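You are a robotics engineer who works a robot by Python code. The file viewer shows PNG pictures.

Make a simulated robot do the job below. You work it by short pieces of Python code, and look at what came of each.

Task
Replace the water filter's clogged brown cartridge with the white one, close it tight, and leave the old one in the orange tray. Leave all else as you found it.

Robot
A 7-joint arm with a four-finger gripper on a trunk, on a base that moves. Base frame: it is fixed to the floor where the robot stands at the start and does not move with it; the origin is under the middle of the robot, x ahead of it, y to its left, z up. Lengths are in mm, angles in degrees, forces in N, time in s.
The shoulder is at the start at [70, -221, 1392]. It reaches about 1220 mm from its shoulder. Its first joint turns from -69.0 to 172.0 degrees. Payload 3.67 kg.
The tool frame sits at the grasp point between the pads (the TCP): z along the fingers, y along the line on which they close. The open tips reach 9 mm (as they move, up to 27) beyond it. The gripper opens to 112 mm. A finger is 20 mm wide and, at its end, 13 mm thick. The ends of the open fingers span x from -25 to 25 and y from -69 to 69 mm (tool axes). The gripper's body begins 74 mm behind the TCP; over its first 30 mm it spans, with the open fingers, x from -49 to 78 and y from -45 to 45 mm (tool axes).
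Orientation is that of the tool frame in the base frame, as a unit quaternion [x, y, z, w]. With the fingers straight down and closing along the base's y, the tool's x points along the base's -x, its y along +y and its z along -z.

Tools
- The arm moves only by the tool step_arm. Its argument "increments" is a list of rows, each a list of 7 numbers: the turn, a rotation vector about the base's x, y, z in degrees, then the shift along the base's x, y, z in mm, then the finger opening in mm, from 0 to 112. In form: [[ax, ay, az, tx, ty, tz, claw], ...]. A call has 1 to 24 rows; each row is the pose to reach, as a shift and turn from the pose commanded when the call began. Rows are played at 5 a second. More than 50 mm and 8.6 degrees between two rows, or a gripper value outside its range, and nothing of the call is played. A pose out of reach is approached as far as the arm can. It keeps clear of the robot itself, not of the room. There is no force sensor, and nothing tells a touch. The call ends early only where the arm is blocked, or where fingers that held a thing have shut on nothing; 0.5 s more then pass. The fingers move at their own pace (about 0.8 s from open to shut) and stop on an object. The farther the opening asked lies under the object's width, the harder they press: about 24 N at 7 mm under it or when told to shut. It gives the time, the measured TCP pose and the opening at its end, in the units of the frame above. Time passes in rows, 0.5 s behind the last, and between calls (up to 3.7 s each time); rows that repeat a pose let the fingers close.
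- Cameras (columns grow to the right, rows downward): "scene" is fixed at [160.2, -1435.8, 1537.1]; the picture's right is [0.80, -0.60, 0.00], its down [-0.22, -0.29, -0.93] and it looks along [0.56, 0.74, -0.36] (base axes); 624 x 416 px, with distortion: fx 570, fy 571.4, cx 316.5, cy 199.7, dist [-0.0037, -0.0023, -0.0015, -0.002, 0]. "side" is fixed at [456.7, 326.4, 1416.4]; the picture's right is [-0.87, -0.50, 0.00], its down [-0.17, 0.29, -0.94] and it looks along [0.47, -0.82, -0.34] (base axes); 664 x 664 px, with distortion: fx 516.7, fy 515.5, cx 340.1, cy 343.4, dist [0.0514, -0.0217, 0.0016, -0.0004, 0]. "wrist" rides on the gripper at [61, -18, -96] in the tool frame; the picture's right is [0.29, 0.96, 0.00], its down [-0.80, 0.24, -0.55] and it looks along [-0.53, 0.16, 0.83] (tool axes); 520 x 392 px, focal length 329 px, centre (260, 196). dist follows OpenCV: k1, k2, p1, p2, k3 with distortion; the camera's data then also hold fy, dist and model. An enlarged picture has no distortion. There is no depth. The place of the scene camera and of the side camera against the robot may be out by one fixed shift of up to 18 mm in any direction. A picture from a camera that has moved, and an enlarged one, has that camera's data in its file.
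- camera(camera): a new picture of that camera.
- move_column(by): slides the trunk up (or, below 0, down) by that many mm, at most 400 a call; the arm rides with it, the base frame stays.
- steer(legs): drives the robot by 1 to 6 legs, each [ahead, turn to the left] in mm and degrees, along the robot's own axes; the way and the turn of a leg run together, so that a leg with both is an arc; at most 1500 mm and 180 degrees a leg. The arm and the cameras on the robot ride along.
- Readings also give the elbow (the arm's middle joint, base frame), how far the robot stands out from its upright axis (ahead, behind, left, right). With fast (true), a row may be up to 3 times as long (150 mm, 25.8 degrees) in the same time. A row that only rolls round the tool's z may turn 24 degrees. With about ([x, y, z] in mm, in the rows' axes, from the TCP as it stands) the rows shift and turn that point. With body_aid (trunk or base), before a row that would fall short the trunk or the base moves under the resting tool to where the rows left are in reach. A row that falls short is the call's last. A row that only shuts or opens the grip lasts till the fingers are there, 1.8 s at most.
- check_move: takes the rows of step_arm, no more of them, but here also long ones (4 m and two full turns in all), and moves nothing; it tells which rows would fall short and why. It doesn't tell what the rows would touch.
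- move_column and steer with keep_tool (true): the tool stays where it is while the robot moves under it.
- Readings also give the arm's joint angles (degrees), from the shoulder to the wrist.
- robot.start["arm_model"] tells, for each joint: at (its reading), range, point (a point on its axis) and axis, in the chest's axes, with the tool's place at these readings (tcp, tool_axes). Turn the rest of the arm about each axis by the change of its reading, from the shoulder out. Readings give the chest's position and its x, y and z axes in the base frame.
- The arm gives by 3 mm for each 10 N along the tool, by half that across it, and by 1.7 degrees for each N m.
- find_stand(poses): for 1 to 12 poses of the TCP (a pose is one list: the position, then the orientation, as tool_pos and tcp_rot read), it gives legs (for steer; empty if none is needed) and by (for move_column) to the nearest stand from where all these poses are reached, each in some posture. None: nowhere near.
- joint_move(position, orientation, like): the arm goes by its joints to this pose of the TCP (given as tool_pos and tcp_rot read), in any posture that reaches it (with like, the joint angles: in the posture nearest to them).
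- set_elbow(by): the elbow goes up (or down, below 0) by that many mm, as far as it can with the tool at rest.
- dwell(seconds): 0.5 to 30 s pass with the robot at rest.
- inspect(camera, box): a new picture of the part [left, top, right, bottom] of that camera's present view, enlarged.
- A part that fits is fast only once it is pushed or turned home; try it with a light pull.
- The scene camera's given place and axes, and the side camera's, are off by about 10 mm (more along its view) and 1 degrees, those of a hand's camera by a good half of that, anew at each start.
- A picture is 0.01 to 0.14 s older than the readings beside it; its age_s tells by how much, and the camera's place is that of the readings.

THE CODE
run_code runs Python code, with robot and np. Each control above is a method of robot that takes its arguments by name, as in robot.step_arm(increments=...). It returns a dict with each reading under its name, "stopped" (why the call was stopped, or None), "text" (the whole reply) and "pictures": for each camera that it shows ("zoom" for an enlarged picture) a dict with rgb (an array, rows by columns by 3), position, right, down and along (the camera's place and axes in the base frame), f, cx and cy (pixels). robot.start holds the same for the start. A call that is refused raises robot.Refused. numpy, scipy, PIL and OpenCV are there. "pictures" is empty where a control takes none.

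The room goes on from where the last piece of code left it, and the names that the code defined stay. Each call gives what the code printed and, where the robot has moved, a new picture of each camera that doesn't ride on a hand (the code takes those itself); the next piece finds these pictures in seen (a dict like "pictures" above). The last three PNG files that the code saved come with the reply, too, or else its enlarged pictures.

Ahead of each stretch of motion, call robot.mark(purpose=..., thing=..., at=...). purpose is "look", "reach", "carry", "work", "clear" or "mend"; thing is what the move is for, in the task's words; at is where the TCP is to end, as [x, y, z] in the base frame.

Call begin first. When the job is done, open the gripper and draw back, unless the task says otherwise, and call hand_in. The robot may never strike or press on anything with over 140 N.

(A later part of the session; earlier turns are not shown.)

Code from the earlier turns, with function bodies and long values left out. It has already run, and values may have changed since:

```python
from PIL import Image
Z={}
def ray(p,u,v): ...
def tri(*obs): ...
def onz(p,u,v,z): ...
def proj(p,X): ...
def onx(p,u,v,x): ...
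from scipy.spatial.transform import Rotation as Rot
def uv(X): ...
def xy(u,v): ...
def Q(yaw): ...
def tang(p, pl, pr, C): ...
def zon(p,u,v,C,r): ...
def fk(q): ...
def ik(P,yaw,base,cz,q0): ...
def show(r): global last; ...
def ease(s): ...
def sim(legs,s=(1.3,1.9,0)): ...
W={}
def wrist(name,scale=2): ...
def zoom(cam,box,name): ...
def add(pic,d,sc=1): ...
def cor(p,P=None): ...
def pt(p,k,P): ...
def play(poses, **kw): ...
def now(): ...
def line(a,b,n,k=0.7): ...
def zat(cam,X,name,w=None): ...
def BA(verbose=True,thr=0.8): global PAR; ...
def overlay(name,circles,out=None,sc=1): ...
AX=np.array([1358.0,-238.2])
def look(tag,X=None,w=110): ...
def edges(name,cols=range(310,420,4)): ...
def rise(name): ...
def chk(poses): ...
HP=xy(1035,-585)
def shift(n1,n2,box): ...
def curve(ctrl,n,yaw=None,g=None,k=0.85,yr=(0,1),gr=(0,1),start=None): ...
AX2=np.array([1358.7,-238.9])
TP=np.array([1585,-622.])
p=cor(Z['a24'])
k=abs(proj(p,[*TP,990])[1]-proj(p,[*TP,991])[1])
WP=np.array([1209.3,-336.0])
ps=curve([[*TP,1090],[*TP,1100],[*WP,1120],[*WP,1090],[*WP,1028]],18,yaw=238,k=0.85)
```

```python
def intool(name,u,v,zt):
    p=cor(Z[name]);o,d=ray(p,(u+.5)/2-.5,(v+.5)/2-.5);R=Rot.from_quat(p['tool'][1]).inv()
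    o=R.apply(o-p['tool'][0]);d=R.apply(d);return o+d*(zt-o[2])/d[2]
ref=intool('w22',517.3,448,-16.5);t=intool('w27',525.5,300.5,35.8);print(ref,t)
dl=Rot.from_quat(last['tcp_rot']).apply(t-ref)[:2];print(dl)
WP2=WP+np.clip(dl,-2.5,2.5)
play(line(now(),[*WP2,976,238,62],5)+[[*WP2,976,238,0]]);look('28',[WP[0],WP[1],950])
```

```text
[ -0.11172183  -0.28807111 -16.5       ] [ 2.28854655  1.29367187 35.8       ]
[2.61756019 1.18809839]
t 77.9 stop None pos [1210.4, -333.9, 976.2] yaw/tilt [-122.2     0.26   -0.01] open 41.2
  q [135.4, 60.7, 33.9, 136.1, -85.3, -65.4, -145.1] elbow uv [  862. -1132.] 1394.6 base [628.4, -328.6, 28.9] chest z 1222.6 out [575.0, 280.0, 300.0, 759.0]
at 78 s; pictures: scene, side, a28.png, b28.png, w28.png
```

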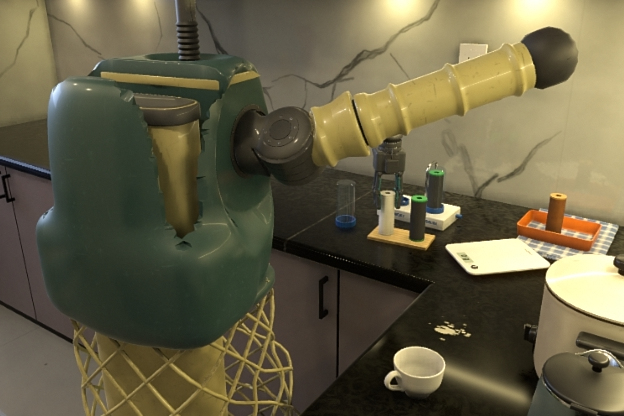

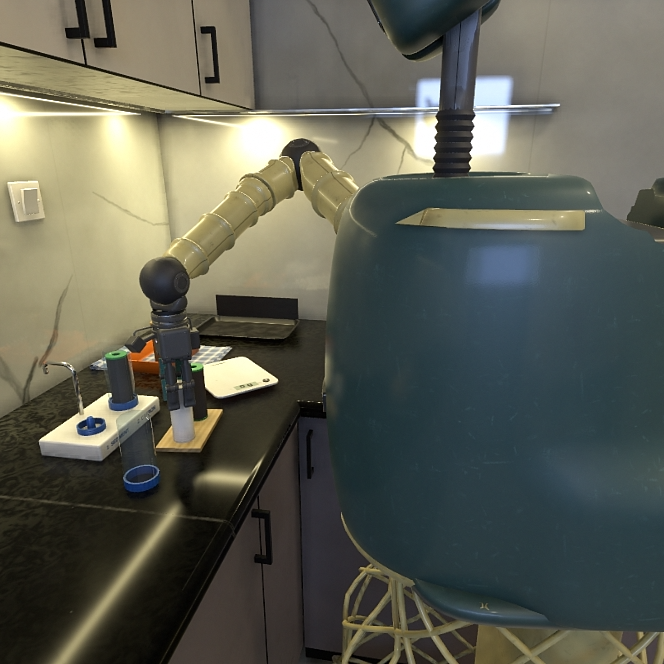

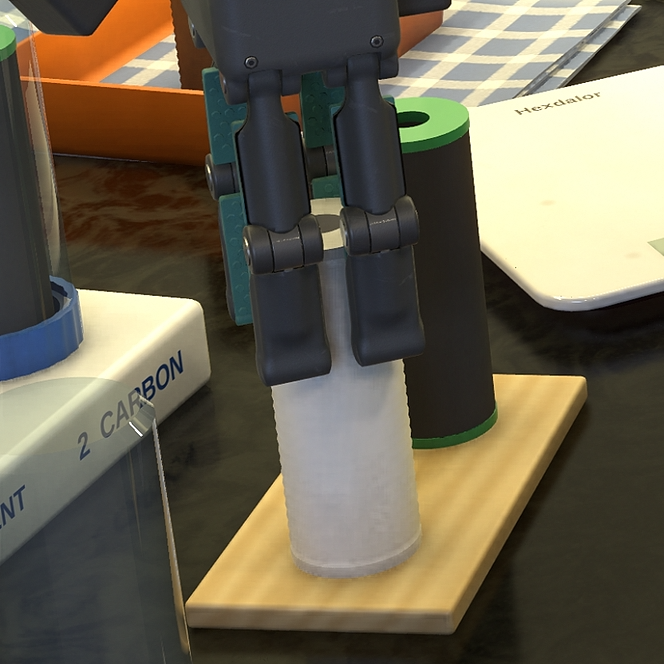

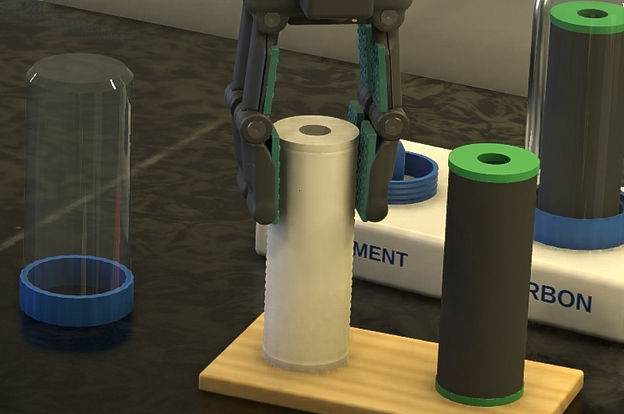

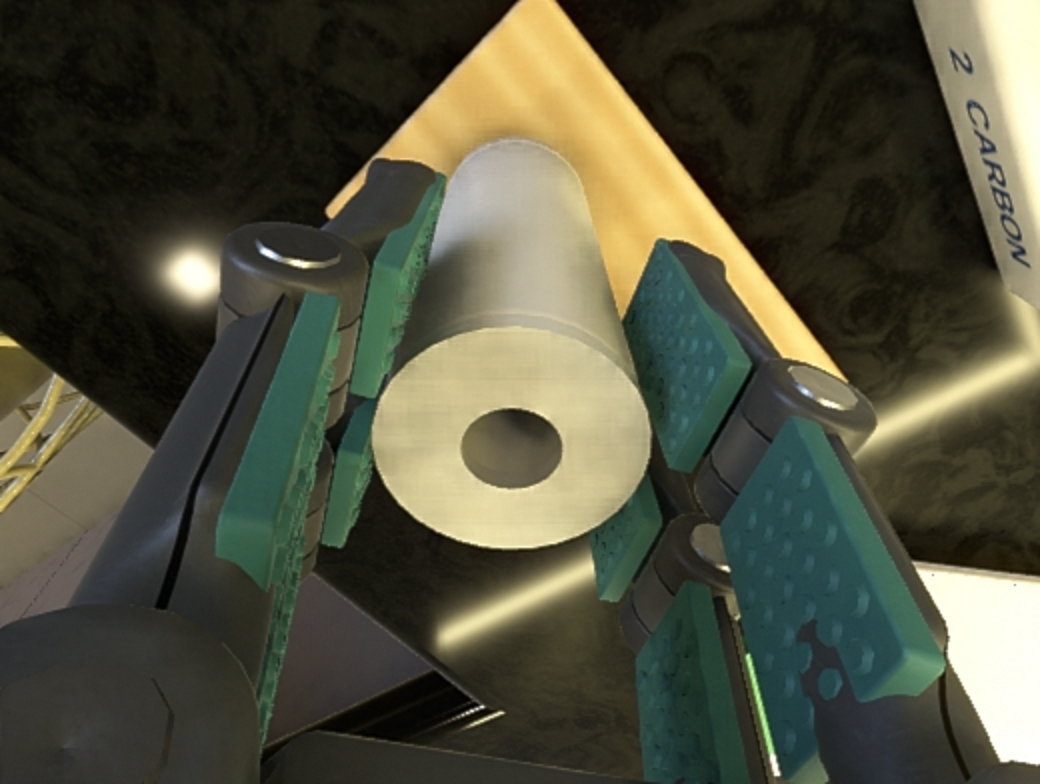

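```python
t=intool('w28',512,447,-13.8);off=Rot.from_quat(last['tcp_rot']).apply(t-ref)[:2];print(t,off)
AX3=AX2-off
robot.mark(purpose='carry',thing="white cartridge: onto the water filter's spigot",at=[AX3[0],AX3[1],1002])
ps=curve([[*WP2,1065],[*WP2,1075],[*AX3,1085],[*AX3,1039]],11)
for q in ps: print(q.round())
play(ps)
zoom('side',[59,385,119,445],'a29');zoom('scene',[372,172,432,212],'b29');wrist('w29');Z['w29']=W['w29'];Z['w29']['cam']='wrist'
```

```text
[  0.54655398   0.03742641 -13.8       ] [0.61415311 0.38305792]
[1212. -335.  984.  238.    0.]
[1212. -335. 1002.  238.    0.]
[1214. -333. 1025.  238.    0.]
[1226. -326. 1050.  238.    0.]
[1249. -310. 1064.  238.    0.]
[1276. -293. 1069.  238.    0.]
[1303. -275. 1069.  238.    0.]
[1326. -260. 1065.  238.    0.]
[1345. -248. 1058.  238.    0.]
[1356. -241. 1047.  238.    0.]
[1358. -239. 1039.  238.    0.]
t 80.5 stop None pos [1360.1, -239.2, 1038.1] yaw/tilt [-122.2     0.21    0.15] open 41.2
  q [130.2, 48.2, 42.0, 112.6, -70.5, -66.9, -159.7] elbow uv [  935. -1051.] 1436.7 base [628.4, -328.6, 28.9] chest z 1222.2 out [750.0, 280.0, 300.0, 692.0]
at 81 s; pictures: scene, side, a29.png, b29.png, w29.png
```

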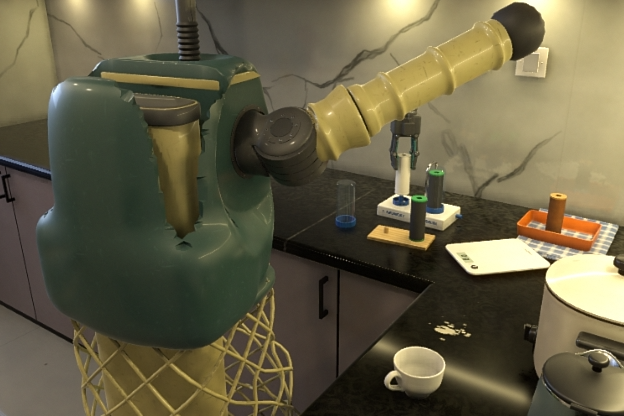

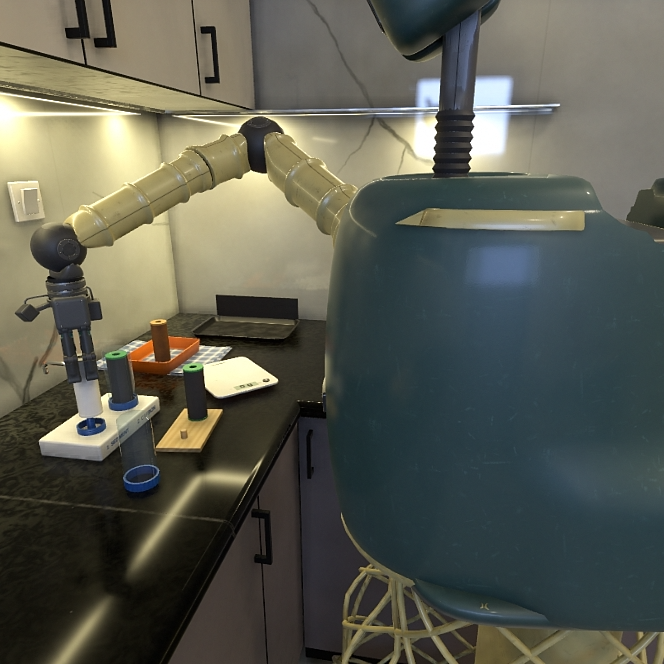

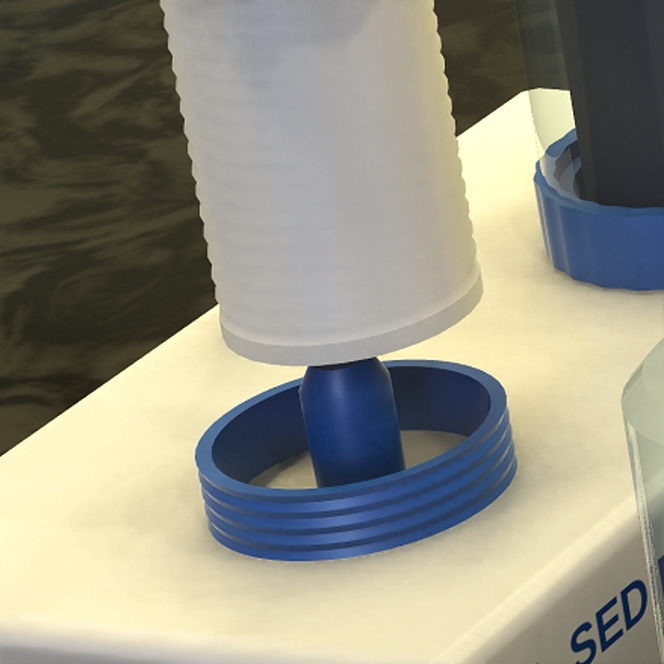

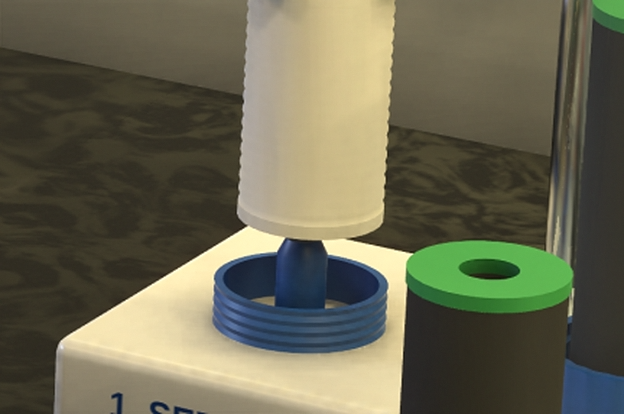

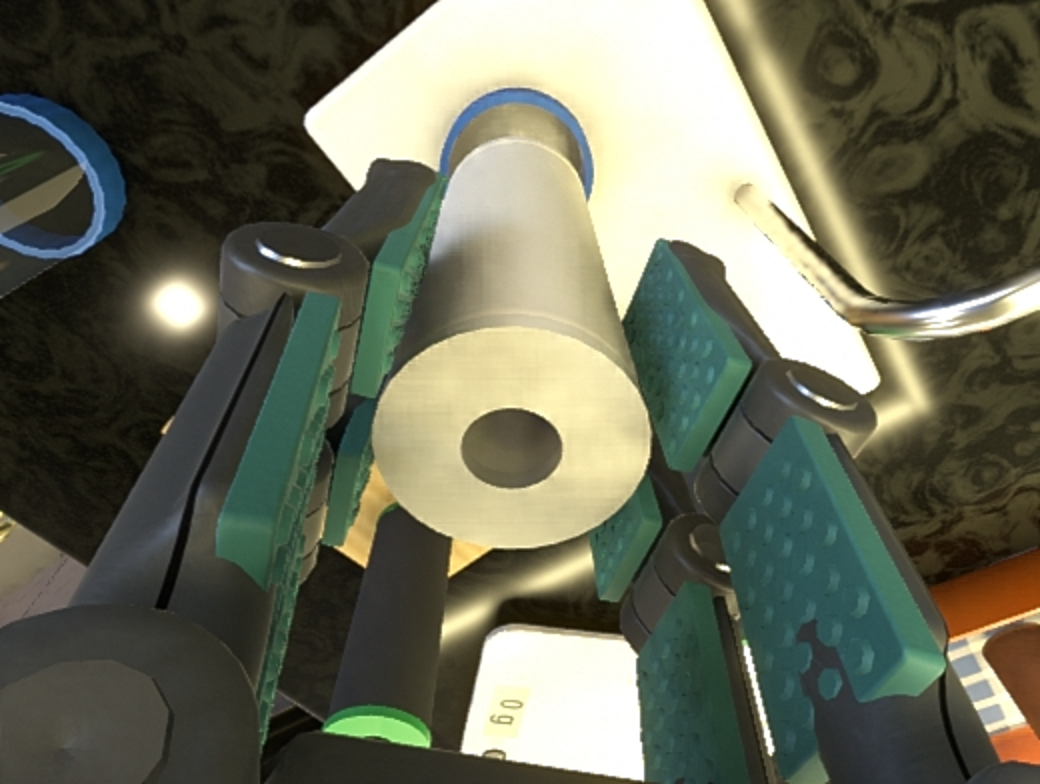

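```python
def axis(*obs):
    # each: (picture, left silhouette px, right silhouette px) -> vertical axis xy
    A=[];b_=[]
    for n,pl,pr in obs:
        p=cor(Z[n]);hs=[]
        for q in (pl,pr):
            o,d=ray(p,*q);hs.append(d[:2]/np.linalg.norm(d[:2]))
        h=hs[0]+hs[1];h/=np.linalg.norm(h);nn=np.array([-h[1],h[0]]);A.append(nn);b_.append(nn@o[:2])
    return np.linalg.solve(A,b_).round(2)
neck=axis(('a29',(195,462),(506,398)),('b29',(214,279),(388,285)))
foot=axis(('a29',(220,326),(482,276)),('b29',(237,212),(384,217)))
print('neck',neck,'foot',foot,'upper',axis(('a29',(161,5),(436,5)),('b29',(247,20),(395,25))),'spigot top',tri((cor(Z['a25']),318,246),(cor(Z['b25']),302,155)))
print('foot z',zon(cor(Z['a29']),360,361,foot,21.7),zon(cor(Z['b29']),309,240,foot,21.7),'neck bottom',zon(cor(Z['a29']),372,552,neck,26),zon(cor(Z['b29']),298,353,neck,26))
look('30',[AX[0],AX[1],985])
```

```text
neck [1358.2 -238.1] foot [1357.14 -241.8 ] upper [1357.39 -242.08] spigot top (array([1357.9, -238.1,  924.2]), [0.0, 0.0])
foot z 932.0 932.6 neck bottom 897.2 897.4
at 81 s; pictures: a30.png, b30.png, w30.png
```

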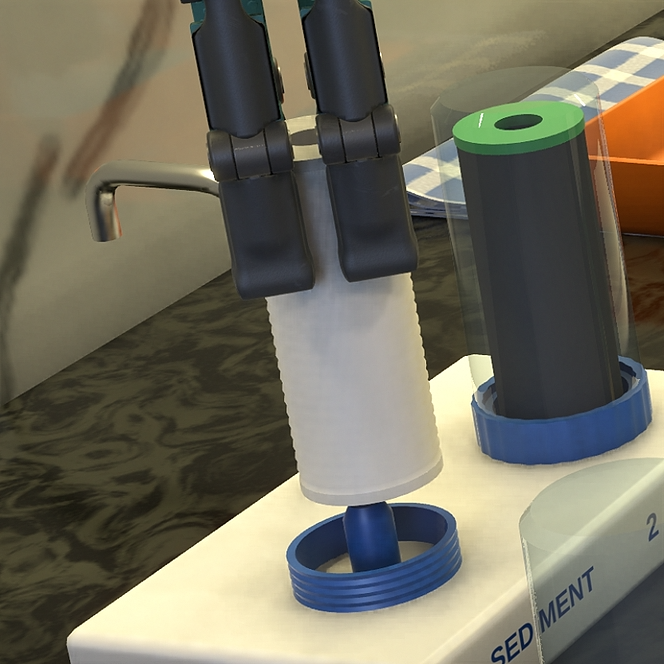

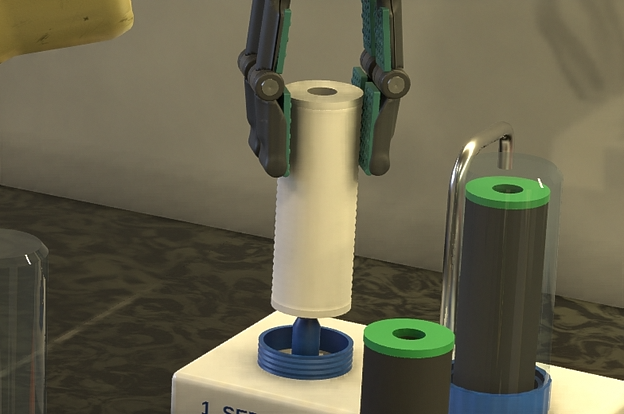

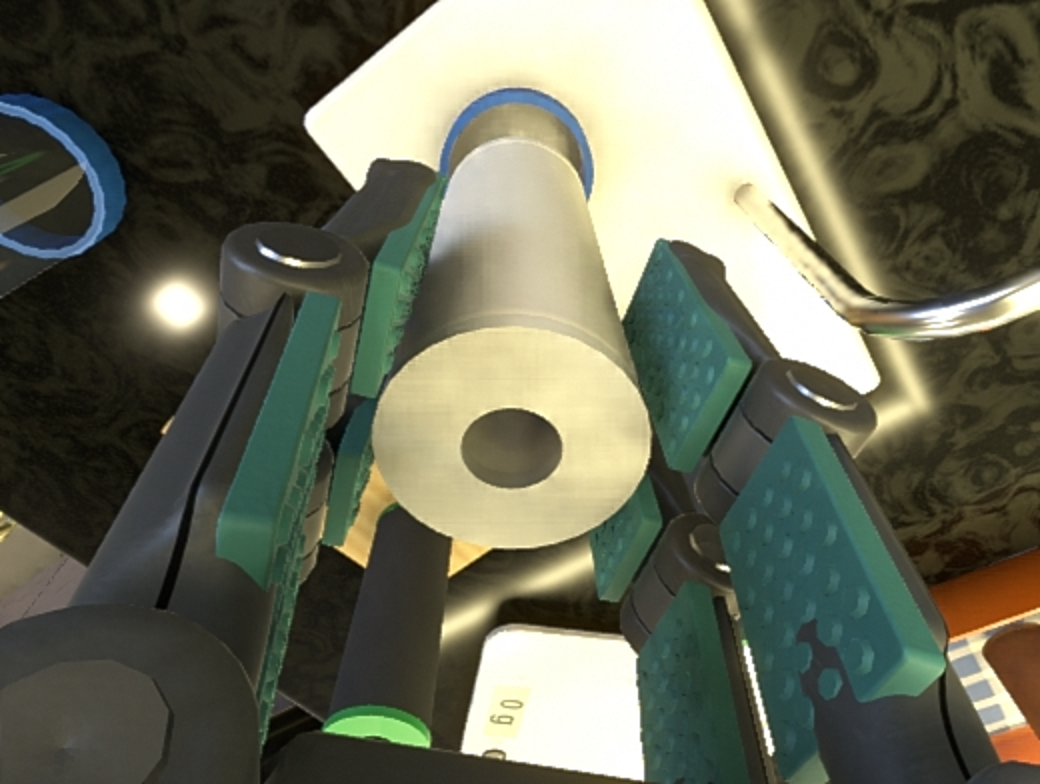

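```python
AX4=AX3+np.array([0.9,3.3])
ps=[[*AX4,1036,238,0],[*AX4,1032,238,0]]+line([*AX4,1032,238,0],[*AX4,1000.5,238,0],6,k=0.4)
play(ps);look('31')
```

```text
t 82.4 stop None pos [1359.6, -236.1, 1002.4] yaw/tilt [-122.26    0.1    -0.06] open 41.2
  q [127.4, 47.2, 41.2, 112.5, -72.8, -64.1, -158.4] elbow uv [  945. -1043.] 1425.2 base [628.4, -328.6, 28.9] chest z 1221.3 out [753.0, 280.0, 300.0, 686.0]
at 82 s; pictures: scene, side, a31.png, b31.png, w31.png
```

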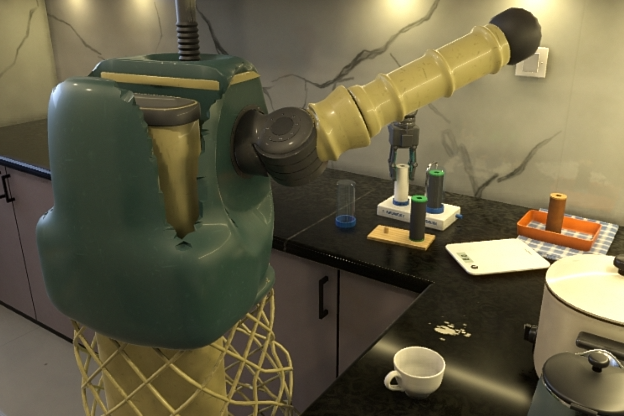

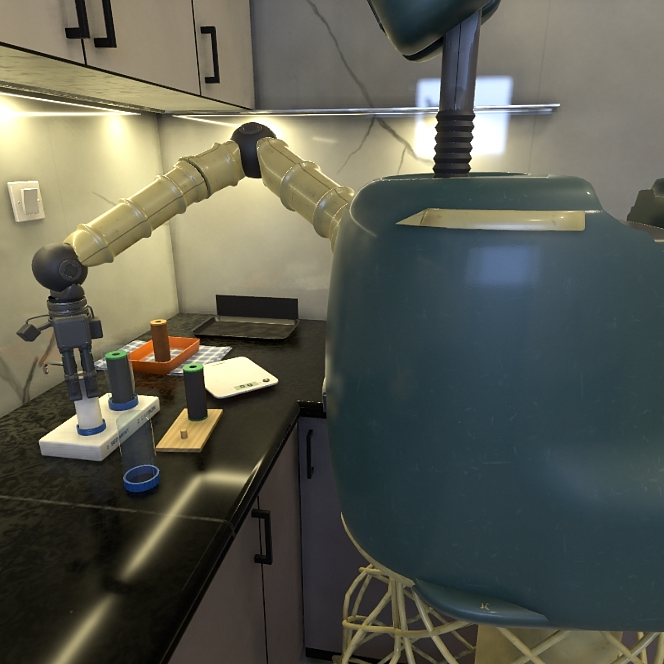

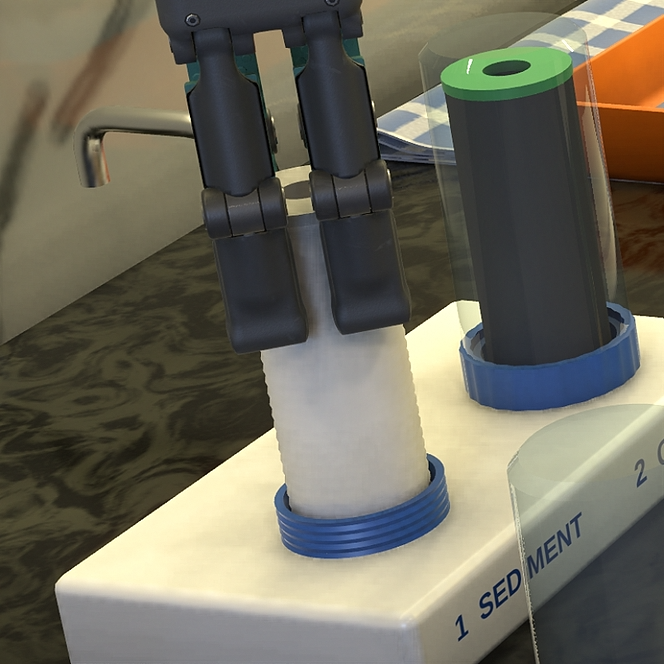

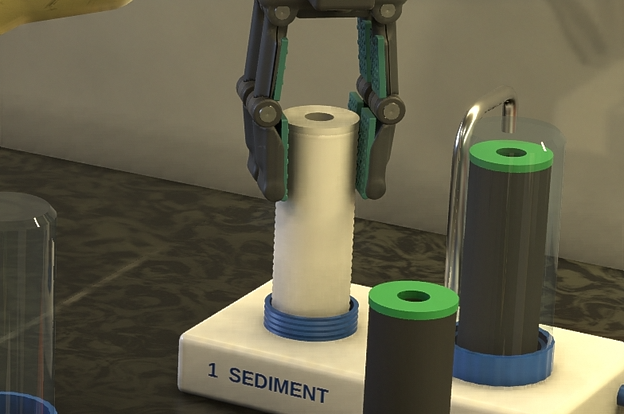

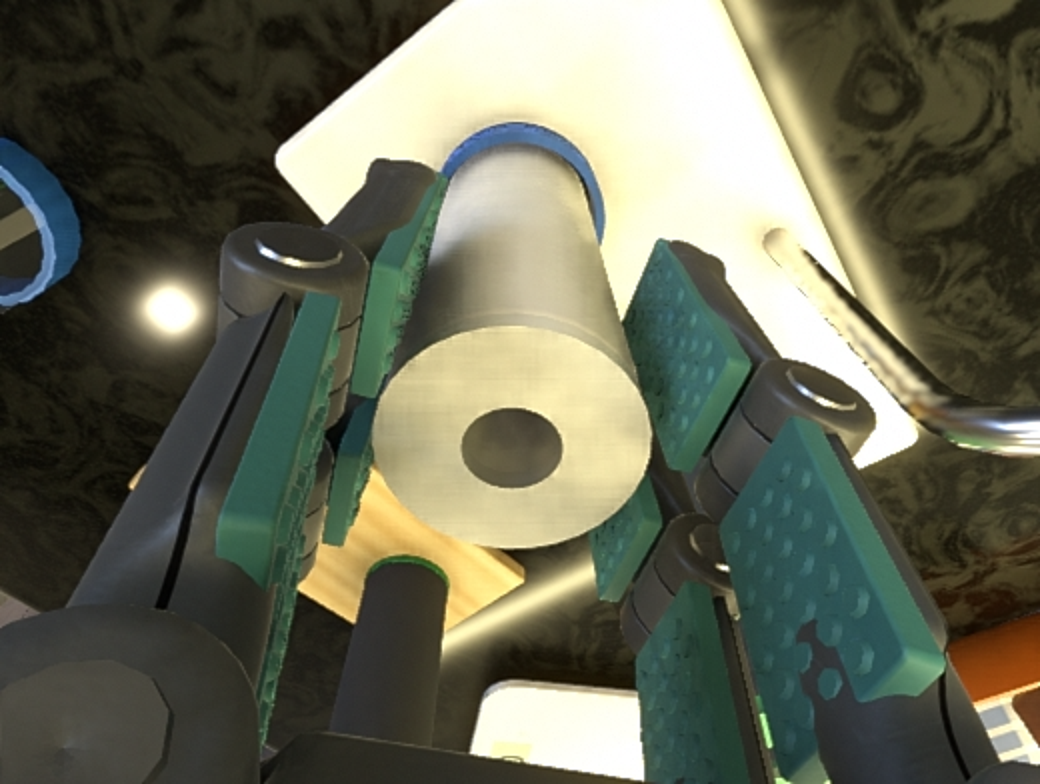

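```python
zoom('side',[112,450,172,510],'a32');zoom('scene',[316,198,376,238],'b32')
robot.mark(purpose='clear',thing="white cartridge",at=[AX4[0],AX4[1],1001])
play([[*AX4,1000.5,238,72]])
robot.mark(purpose='reach',thing="water filter's housing",at=[HP[0],HP[1],978])
ps=curve([[*AX4,1100],[*AX4,1090],[*HP,1105],[*HP,1034]],11,yaw=240,g=80)
for q in ps: print(q.round())
play(ps)
zat('side',[AX[0],AX[1],965],'a33');zat('scene',[AX[0],AX[1],965],'b33',110);wrist('w33');Z['w33']=W['w33'];Z['w33']['cam']='wrist'
```

```text
t 83.2 stop None pos [1358.3, -236.0, 1000.5] yaw/tilt [-122.26    0.26   -0.01] open 71.8
  q [127.3, 47.2, 41.1, 112.6, -73.0, -63.9, -158.3] elbow uv [  945. -1042.] 1423.0 base [628.4, -328.6, 28.9] chest z 1221.3 out [752.0, 280.0, 300.0, 686.0]
[1359. -236. 1010.  238.   72.]
[1359. -236. 1029.  238.   73.]
[1355. -235. 1055.  238.   74.]
[1336. -231. 1078.  239.   74.]
[1303. -224. 1087.  239.   75.]
[1268. -216. 1087.  239.   77.]
[1235. -209. 1082.  239.   78.]
[1205. -203. 1073.  240.   78.]
[1184. -198. 1059.  240.   79.]
[1174. -196. 1043.  240.   80.]
[1173. -196. 1034.  240.   80.]
t 85.9 stop None pos [1172.8, -194.9, 1033.7] yaw/tilt [-120.25    0.     -0.  ] open 77.9
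  q [133.1, 40.8, 44.9, 131.7, -73.1, -60.3, -137.3] elbow uv [ 948. -999.] 1483.5 base [628.4, -328.7, 28.9] chest z 1223.9 out [606.0, 280.0, 300.0, 637.0]
at 86 s; pictures: scene, side, a33.png, b33.png, w33.png
```

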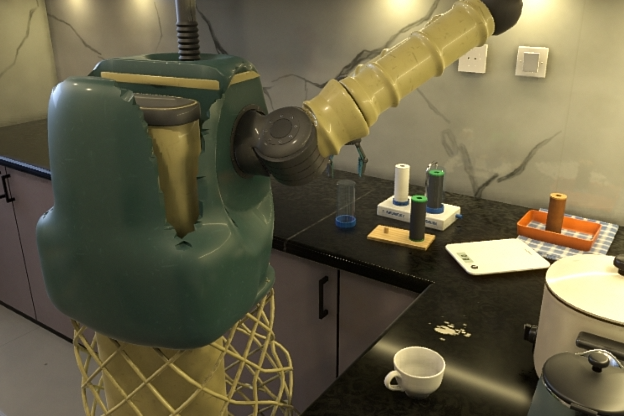

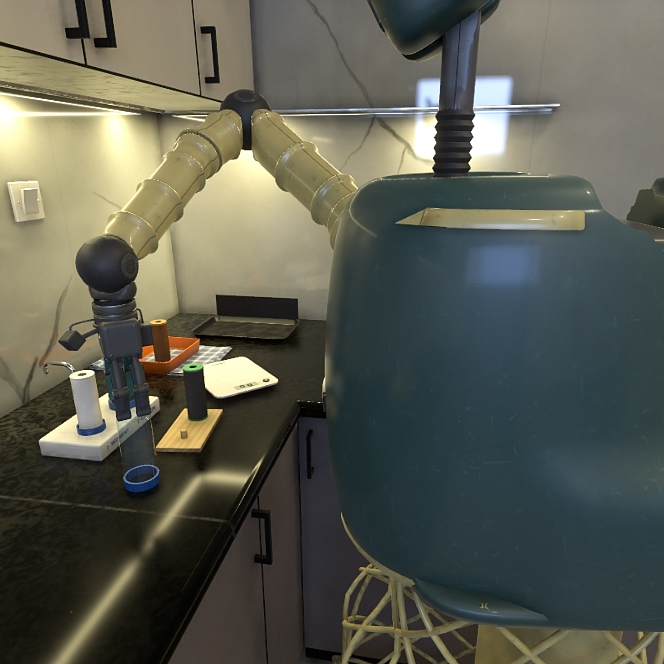

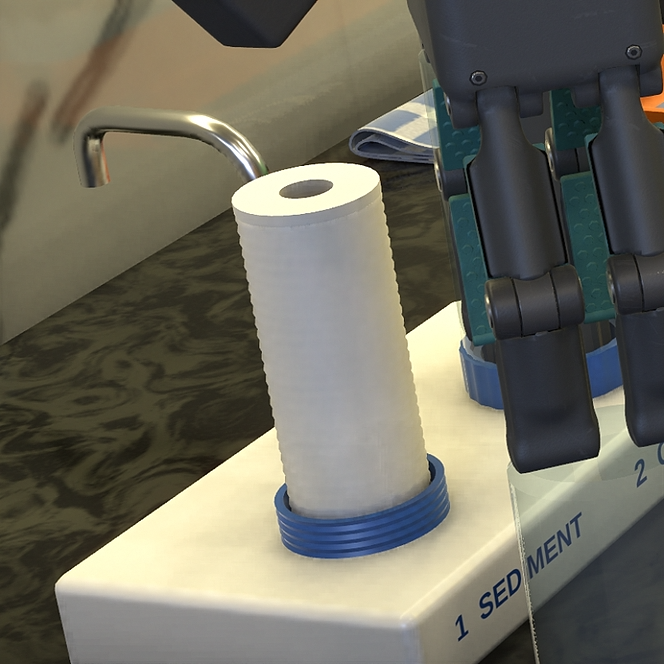

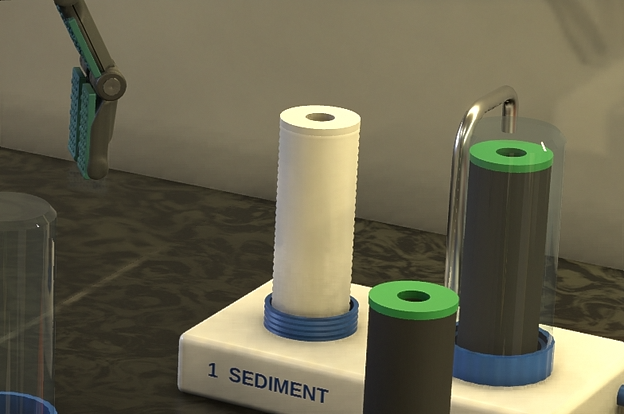

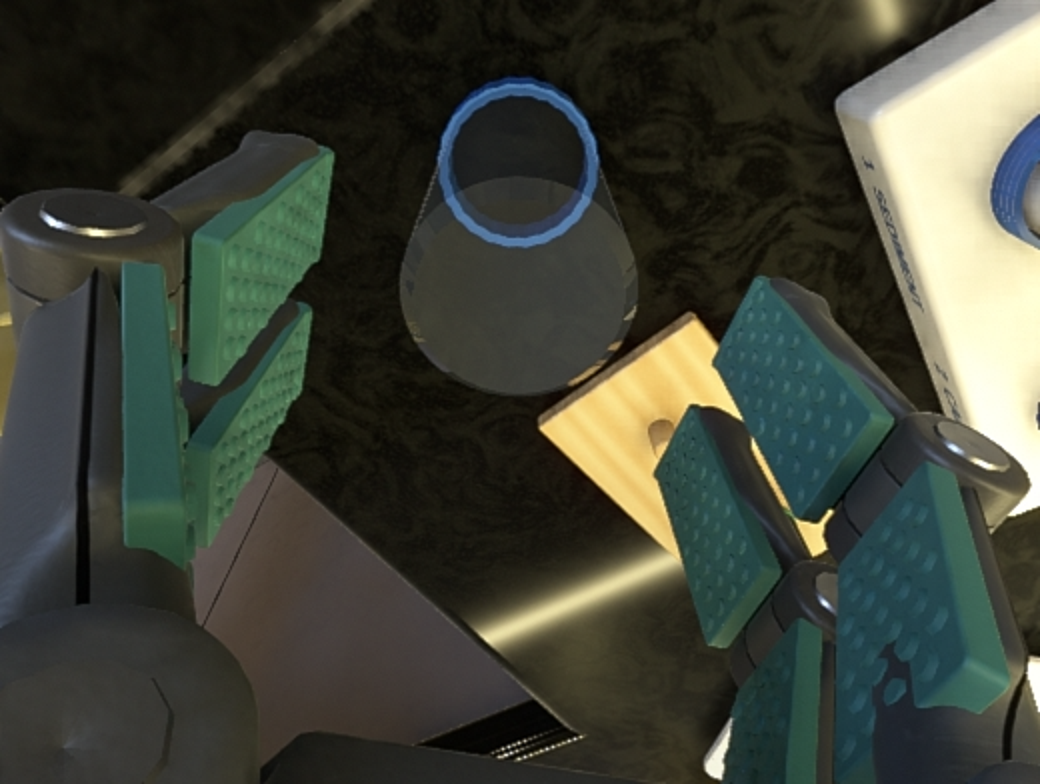

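```python
print('white top',tri((cor(Z['a33']),306,189),(cor(Z['b33']),320.5,117.3)))
play(line(now(),[*HP,977.5,240,76],5)+[[*HP,977.5,240,0]]);look('34',[HP[0],HP[1],930],120)
```

```text
white top (array([1358.4, -238.1, 1016.8]), [0.2, 0.2])
t 88.2 stop None pos [1172.6, -194.1, 976.2] yaw/tilt [-119.74    0.1    -0.06] open 54.9
  q [128.4, 39.1, 42.1, 131.7, -79.7, -56.0, -134.4] elbow uv [ 970. -984.] 1461.0 base [628.4, -328.6, 28.9] chest z 1223.8 out [606.0, 280.0, 300.0, 626.0]
at 88 s; pictures: scene, side, a34.png, b34.png, w34.png
```

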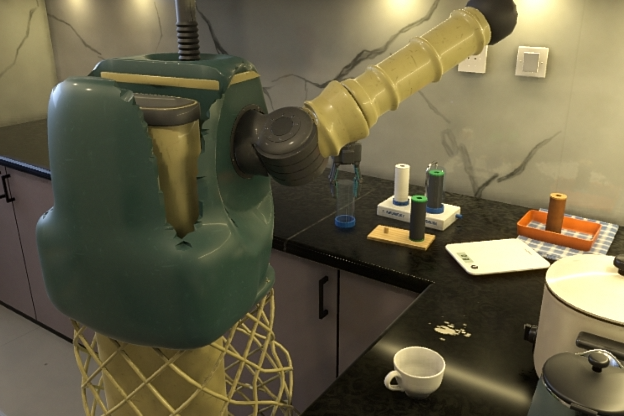

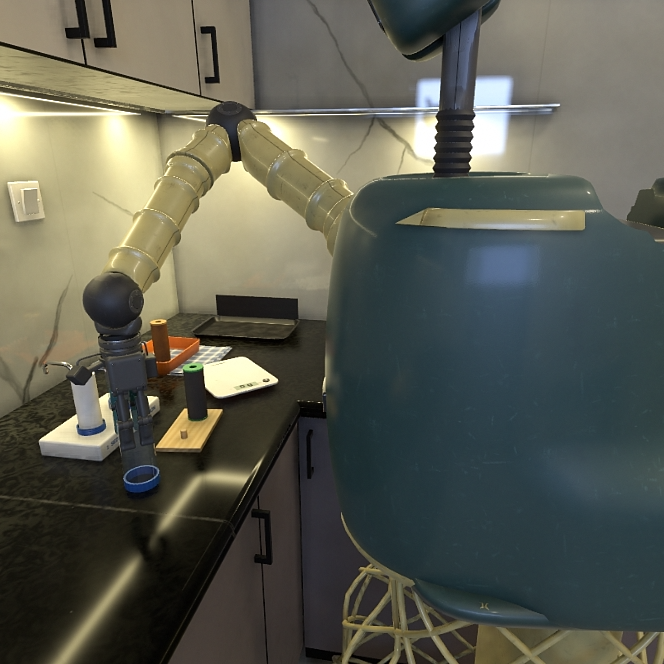

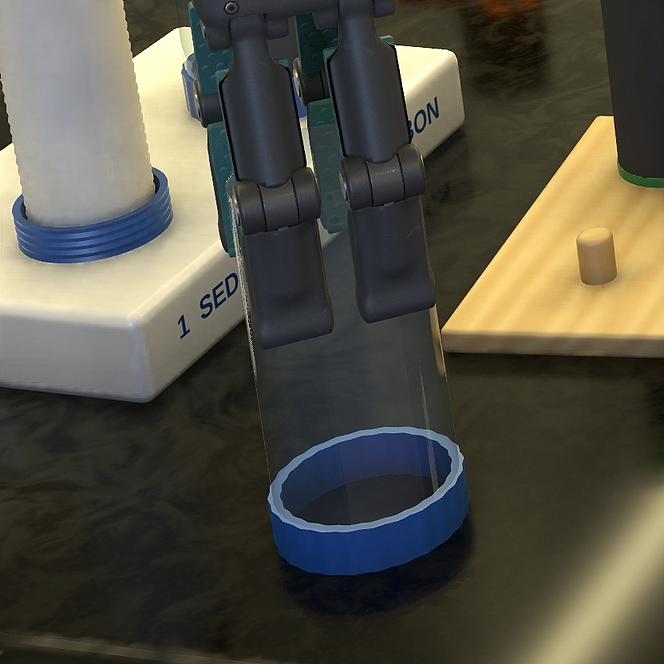

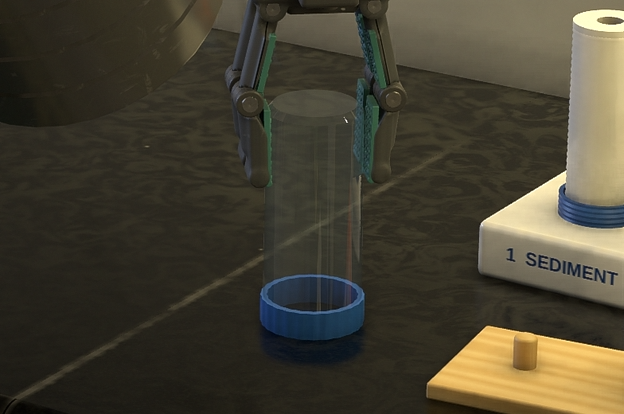

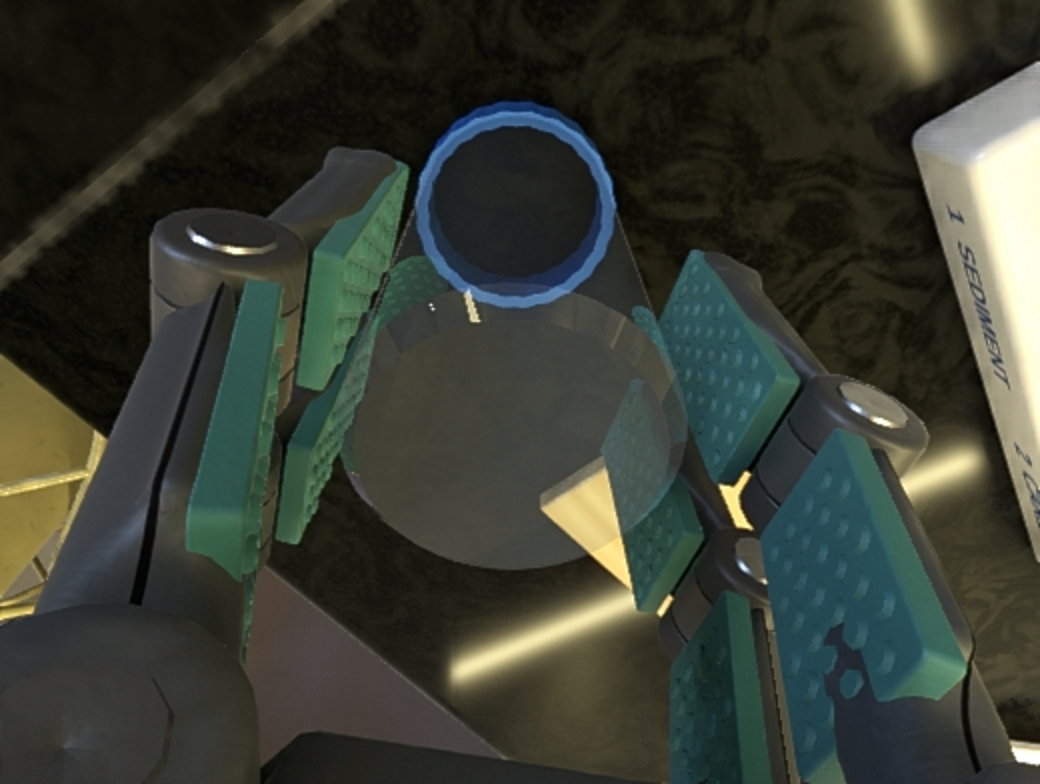

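```python
robot.mark(purpose='carry',thing="water filter's housing: over the white cartridge",at=[AX[0],AX[1],1023])
AX5=np.array([1358.6,-237.8])
ps=curve([[*HP,1160],[*HP,1175],[*AX5,1190],[*AX5,1143]],13)
for q in ps: print(q.round(),round(np.linalg.norm(q[:2]-AX)),round(q[2]-117))
play(ps)
zoom('side',[53,343,113,403],'a35');zoom('scene',[372,143,432,183],'b35');wrist('w35');Z['w35']=W['w35'];Z['w35']['cam']='wrist'
```

```text
[1173. -196.  987.  240.    0.] 190 870
[1173. -196. 1005.  240.    0.] 190 888
[1173. -196. 1030.  240.    0.] 190 913
[1174. -196. 1061.  240.    0.] 188 944
[1179. -197. 1095.  240.    0.] 183 978
[1193. -200. 1130.  240.    0.] 170 1013
[1220. -206. 1155.  240.    0.] 142 1038
[1254. -214. 1167.  240.    0.] 106 1050
[1288. -222. 1171.  240.    0.] 72 1054
[1318. -229. 1169.  240.    0.] 41 1052
[1342. -234. 1162.  240.    0.] 16 1045
[1356. -237. 1151.  240.    0.] 2 1034
[1359. -238. 1143.  240.    0.] 1 1026
t 91.2 stop None pos [1361.0, -237.7, 1143.6] yaw/tilt [-119.74    0.2    -0.12] open 54.9
  q [136.3, 48.6, 46.2, 110.2, -64.4, -75.8, -164.5] elbow uv [  907. -1059.] 1465.1 base [628.4, -328.7, 28.9] chest z 1223.8 out [750.0, 280.0, 300.0, 693.0]
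at 91 s; pictures: scene, side, a35.png, b35.png, w35.png
```

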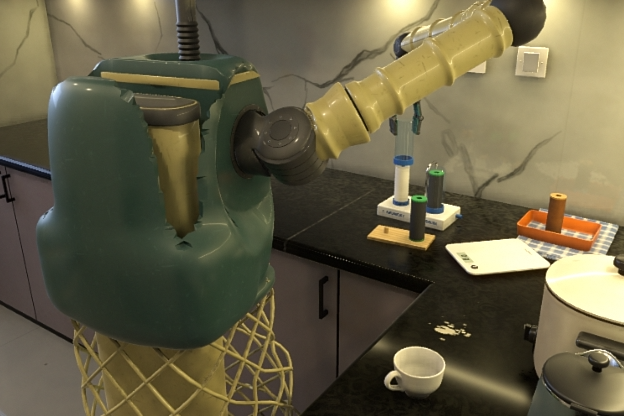

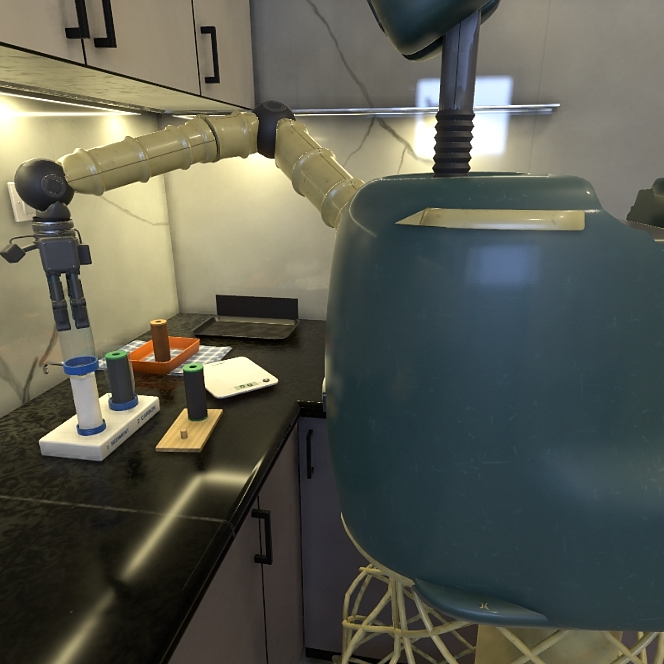

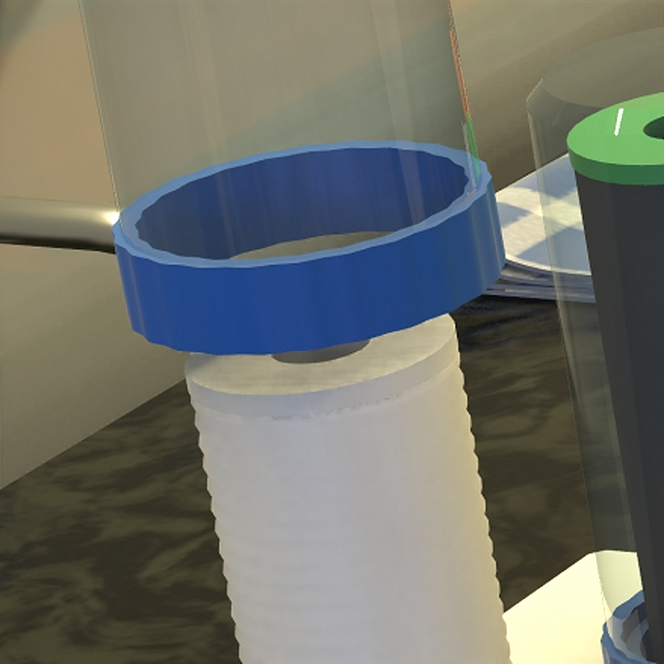

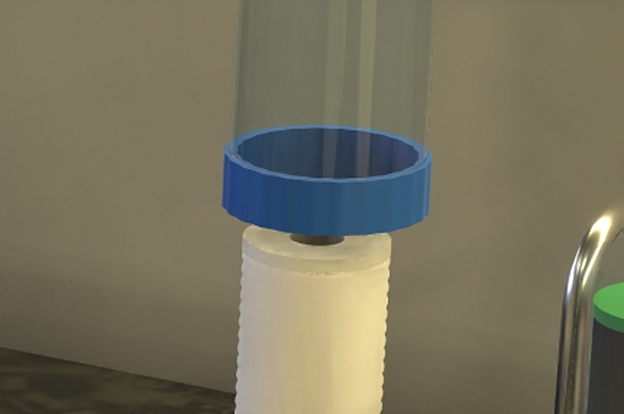

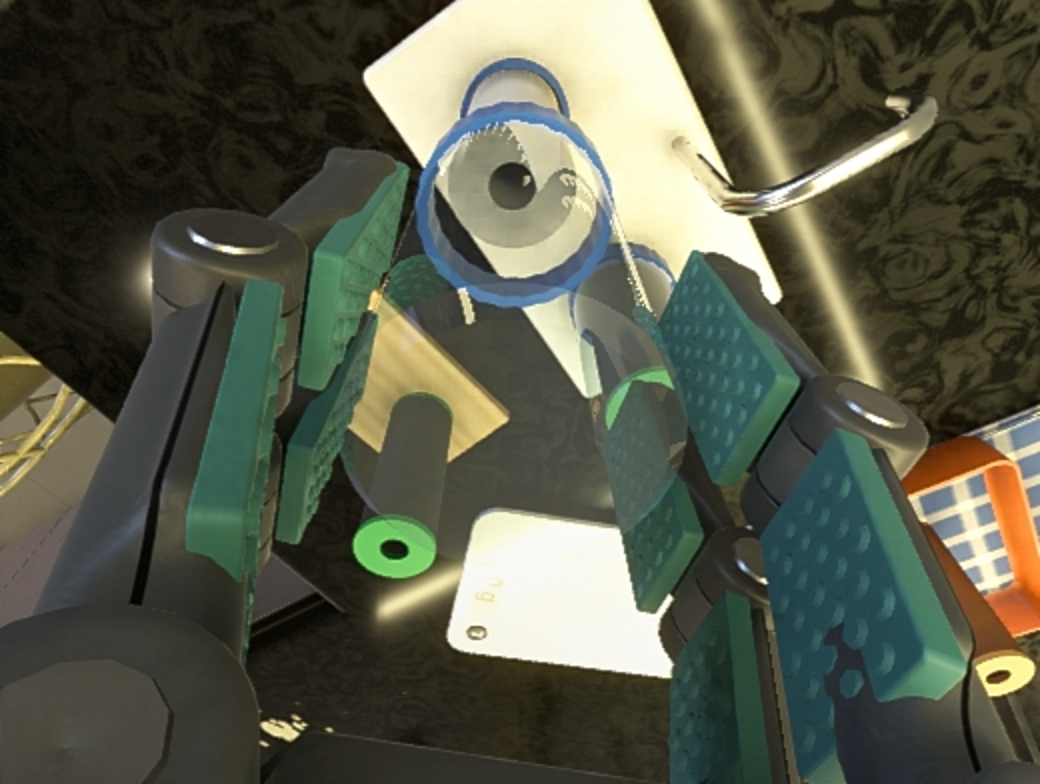

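```python
ring=axis(('a35',(113,235),(491,177)),('b35',(224,152),(432,156)))
top=axis(('a35',(185,368),(456,326)),('b35',(243,235),(391,238)))
up=axis(('a35',(81,5),(449,5)),('b35',(239,5),(435,5)))
print(ring,top,up,zon(cor(Z['a35']),325,341,ring,30.3),zon(cor(Z['b35']),325,235,ring,30.3))
print(last['chest position'],last['chest axes'])
```

```text
[1358.9  -240.08] [1358.07 -238.1 ] [1359.45 -240.29] 1028.3 1027.6
[629.3, -327.0, 1223.8] [[0.8765, 0.4814, -0.0003], [-0.4814, 0.8765, 0.0005], [0.0005, -0.0003, 1.0]]
at 91 s; pictures: none, as the robot has not moved
```

```python
AX6=AX5+np.array([0.2,1.8])
play([[*AX6,1140,240,0]]+line([*AX6,1140,240,0],[*AX6,1031,240,0],8))
zoom('side',[59,391,119,451],'a36');zoom('scene',[372,177,432,217],'b36');wrist('w36');
```

```text
t 93.4 stop None pos [1360.1, -235.7, 1029.3] yaw/tilt [-119.74    0.1    -0.06] open 54.9
  q [129.3, 47.9, 42.2, 112.6, -71.2, -66.5, -161.5] elbow uv [  938. -1046.] 1434.0 base [628.4, -328.6, 28.9] chest z 1223.5 out [749.0, 280.0, 300.0, 690.0]
at 93 s; pictures: scene, side, a36.png, b36.png, w36.png
```

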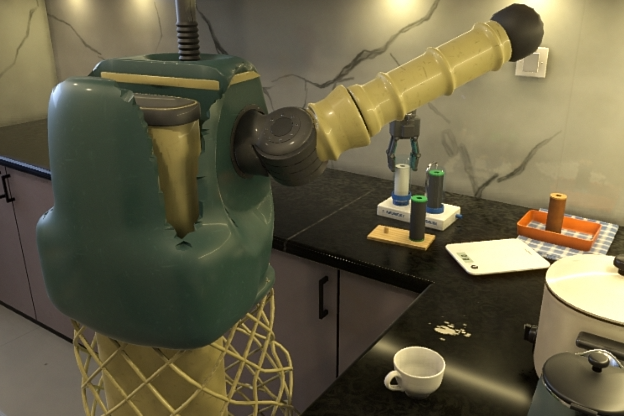

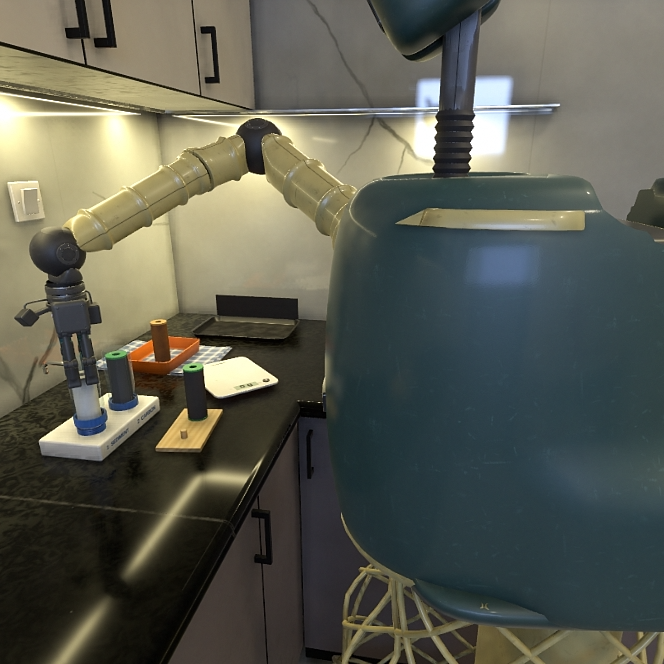

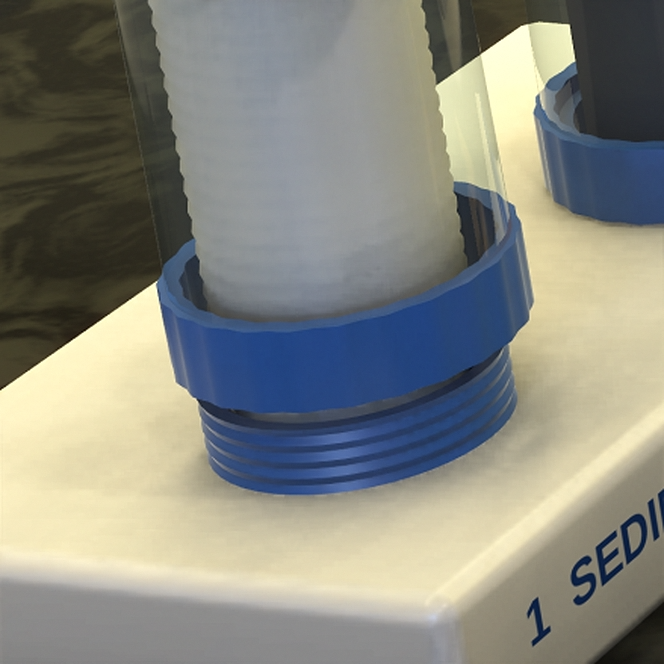

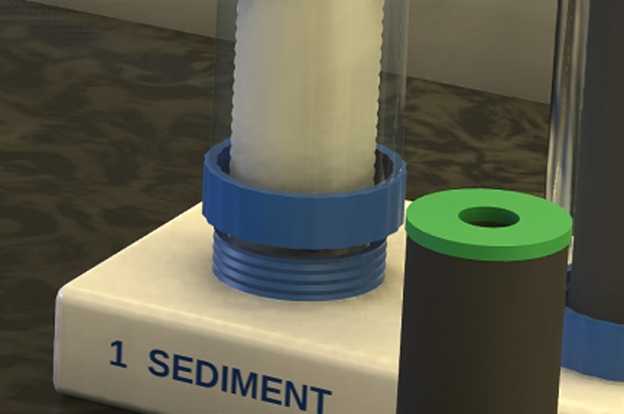

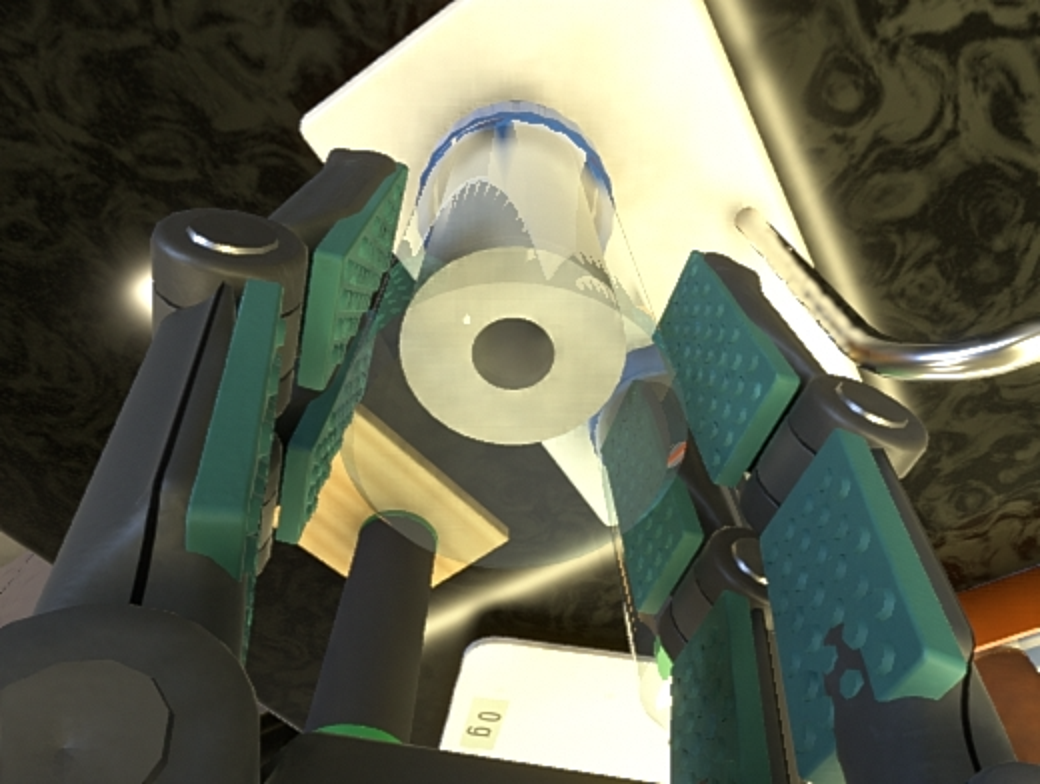

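```python
ring=axis(('a36',(157,285),(520,222)),('b36',(204,160),(407,165)))
zb=np.mean([zon(cor(Z['a36']),360,405,ring,30.3),zon(cor(Z['b36']),303,249,ring,30.3)]);print(ring,neck,zb)
AX7=AX6+np.clip(neck-ring,-2,2)*0.8;print(AX7)
Z0=1031-(zb-897.5);print('tight at TCP z',Z0)
play([[*AX7,1029.5,240,0]]+line([*AX7,1029.5,240,0],[*AX7,Z0+9-2,240,0],3))
look('37');print(rise('a37'))
```

```text
[1357.63 -239.35] [1358.2 -238.1] 915.5999999999999
[1359.256 -235.   ]
tight at TCP z 1012.9000000000001
t 94.3 stop None pos [1359.7, -234.4, 1022.1] yaw/tilt [-119.84    0.     -0.  ] open 54.9
  q [128.1, 47.9, 42.7, 112.4, -72.1, -66.2, -161.1] elbow uv [  940. -1048.] 1424.8 base [628.4, -328.6, 28.9] chest z 1222.4 out [751.0, 280.0, 300.0, 690.0]
[9.18, 1.55]
at 94 s; pictures: scene, side, a37.png, b37.png, w37.png
```

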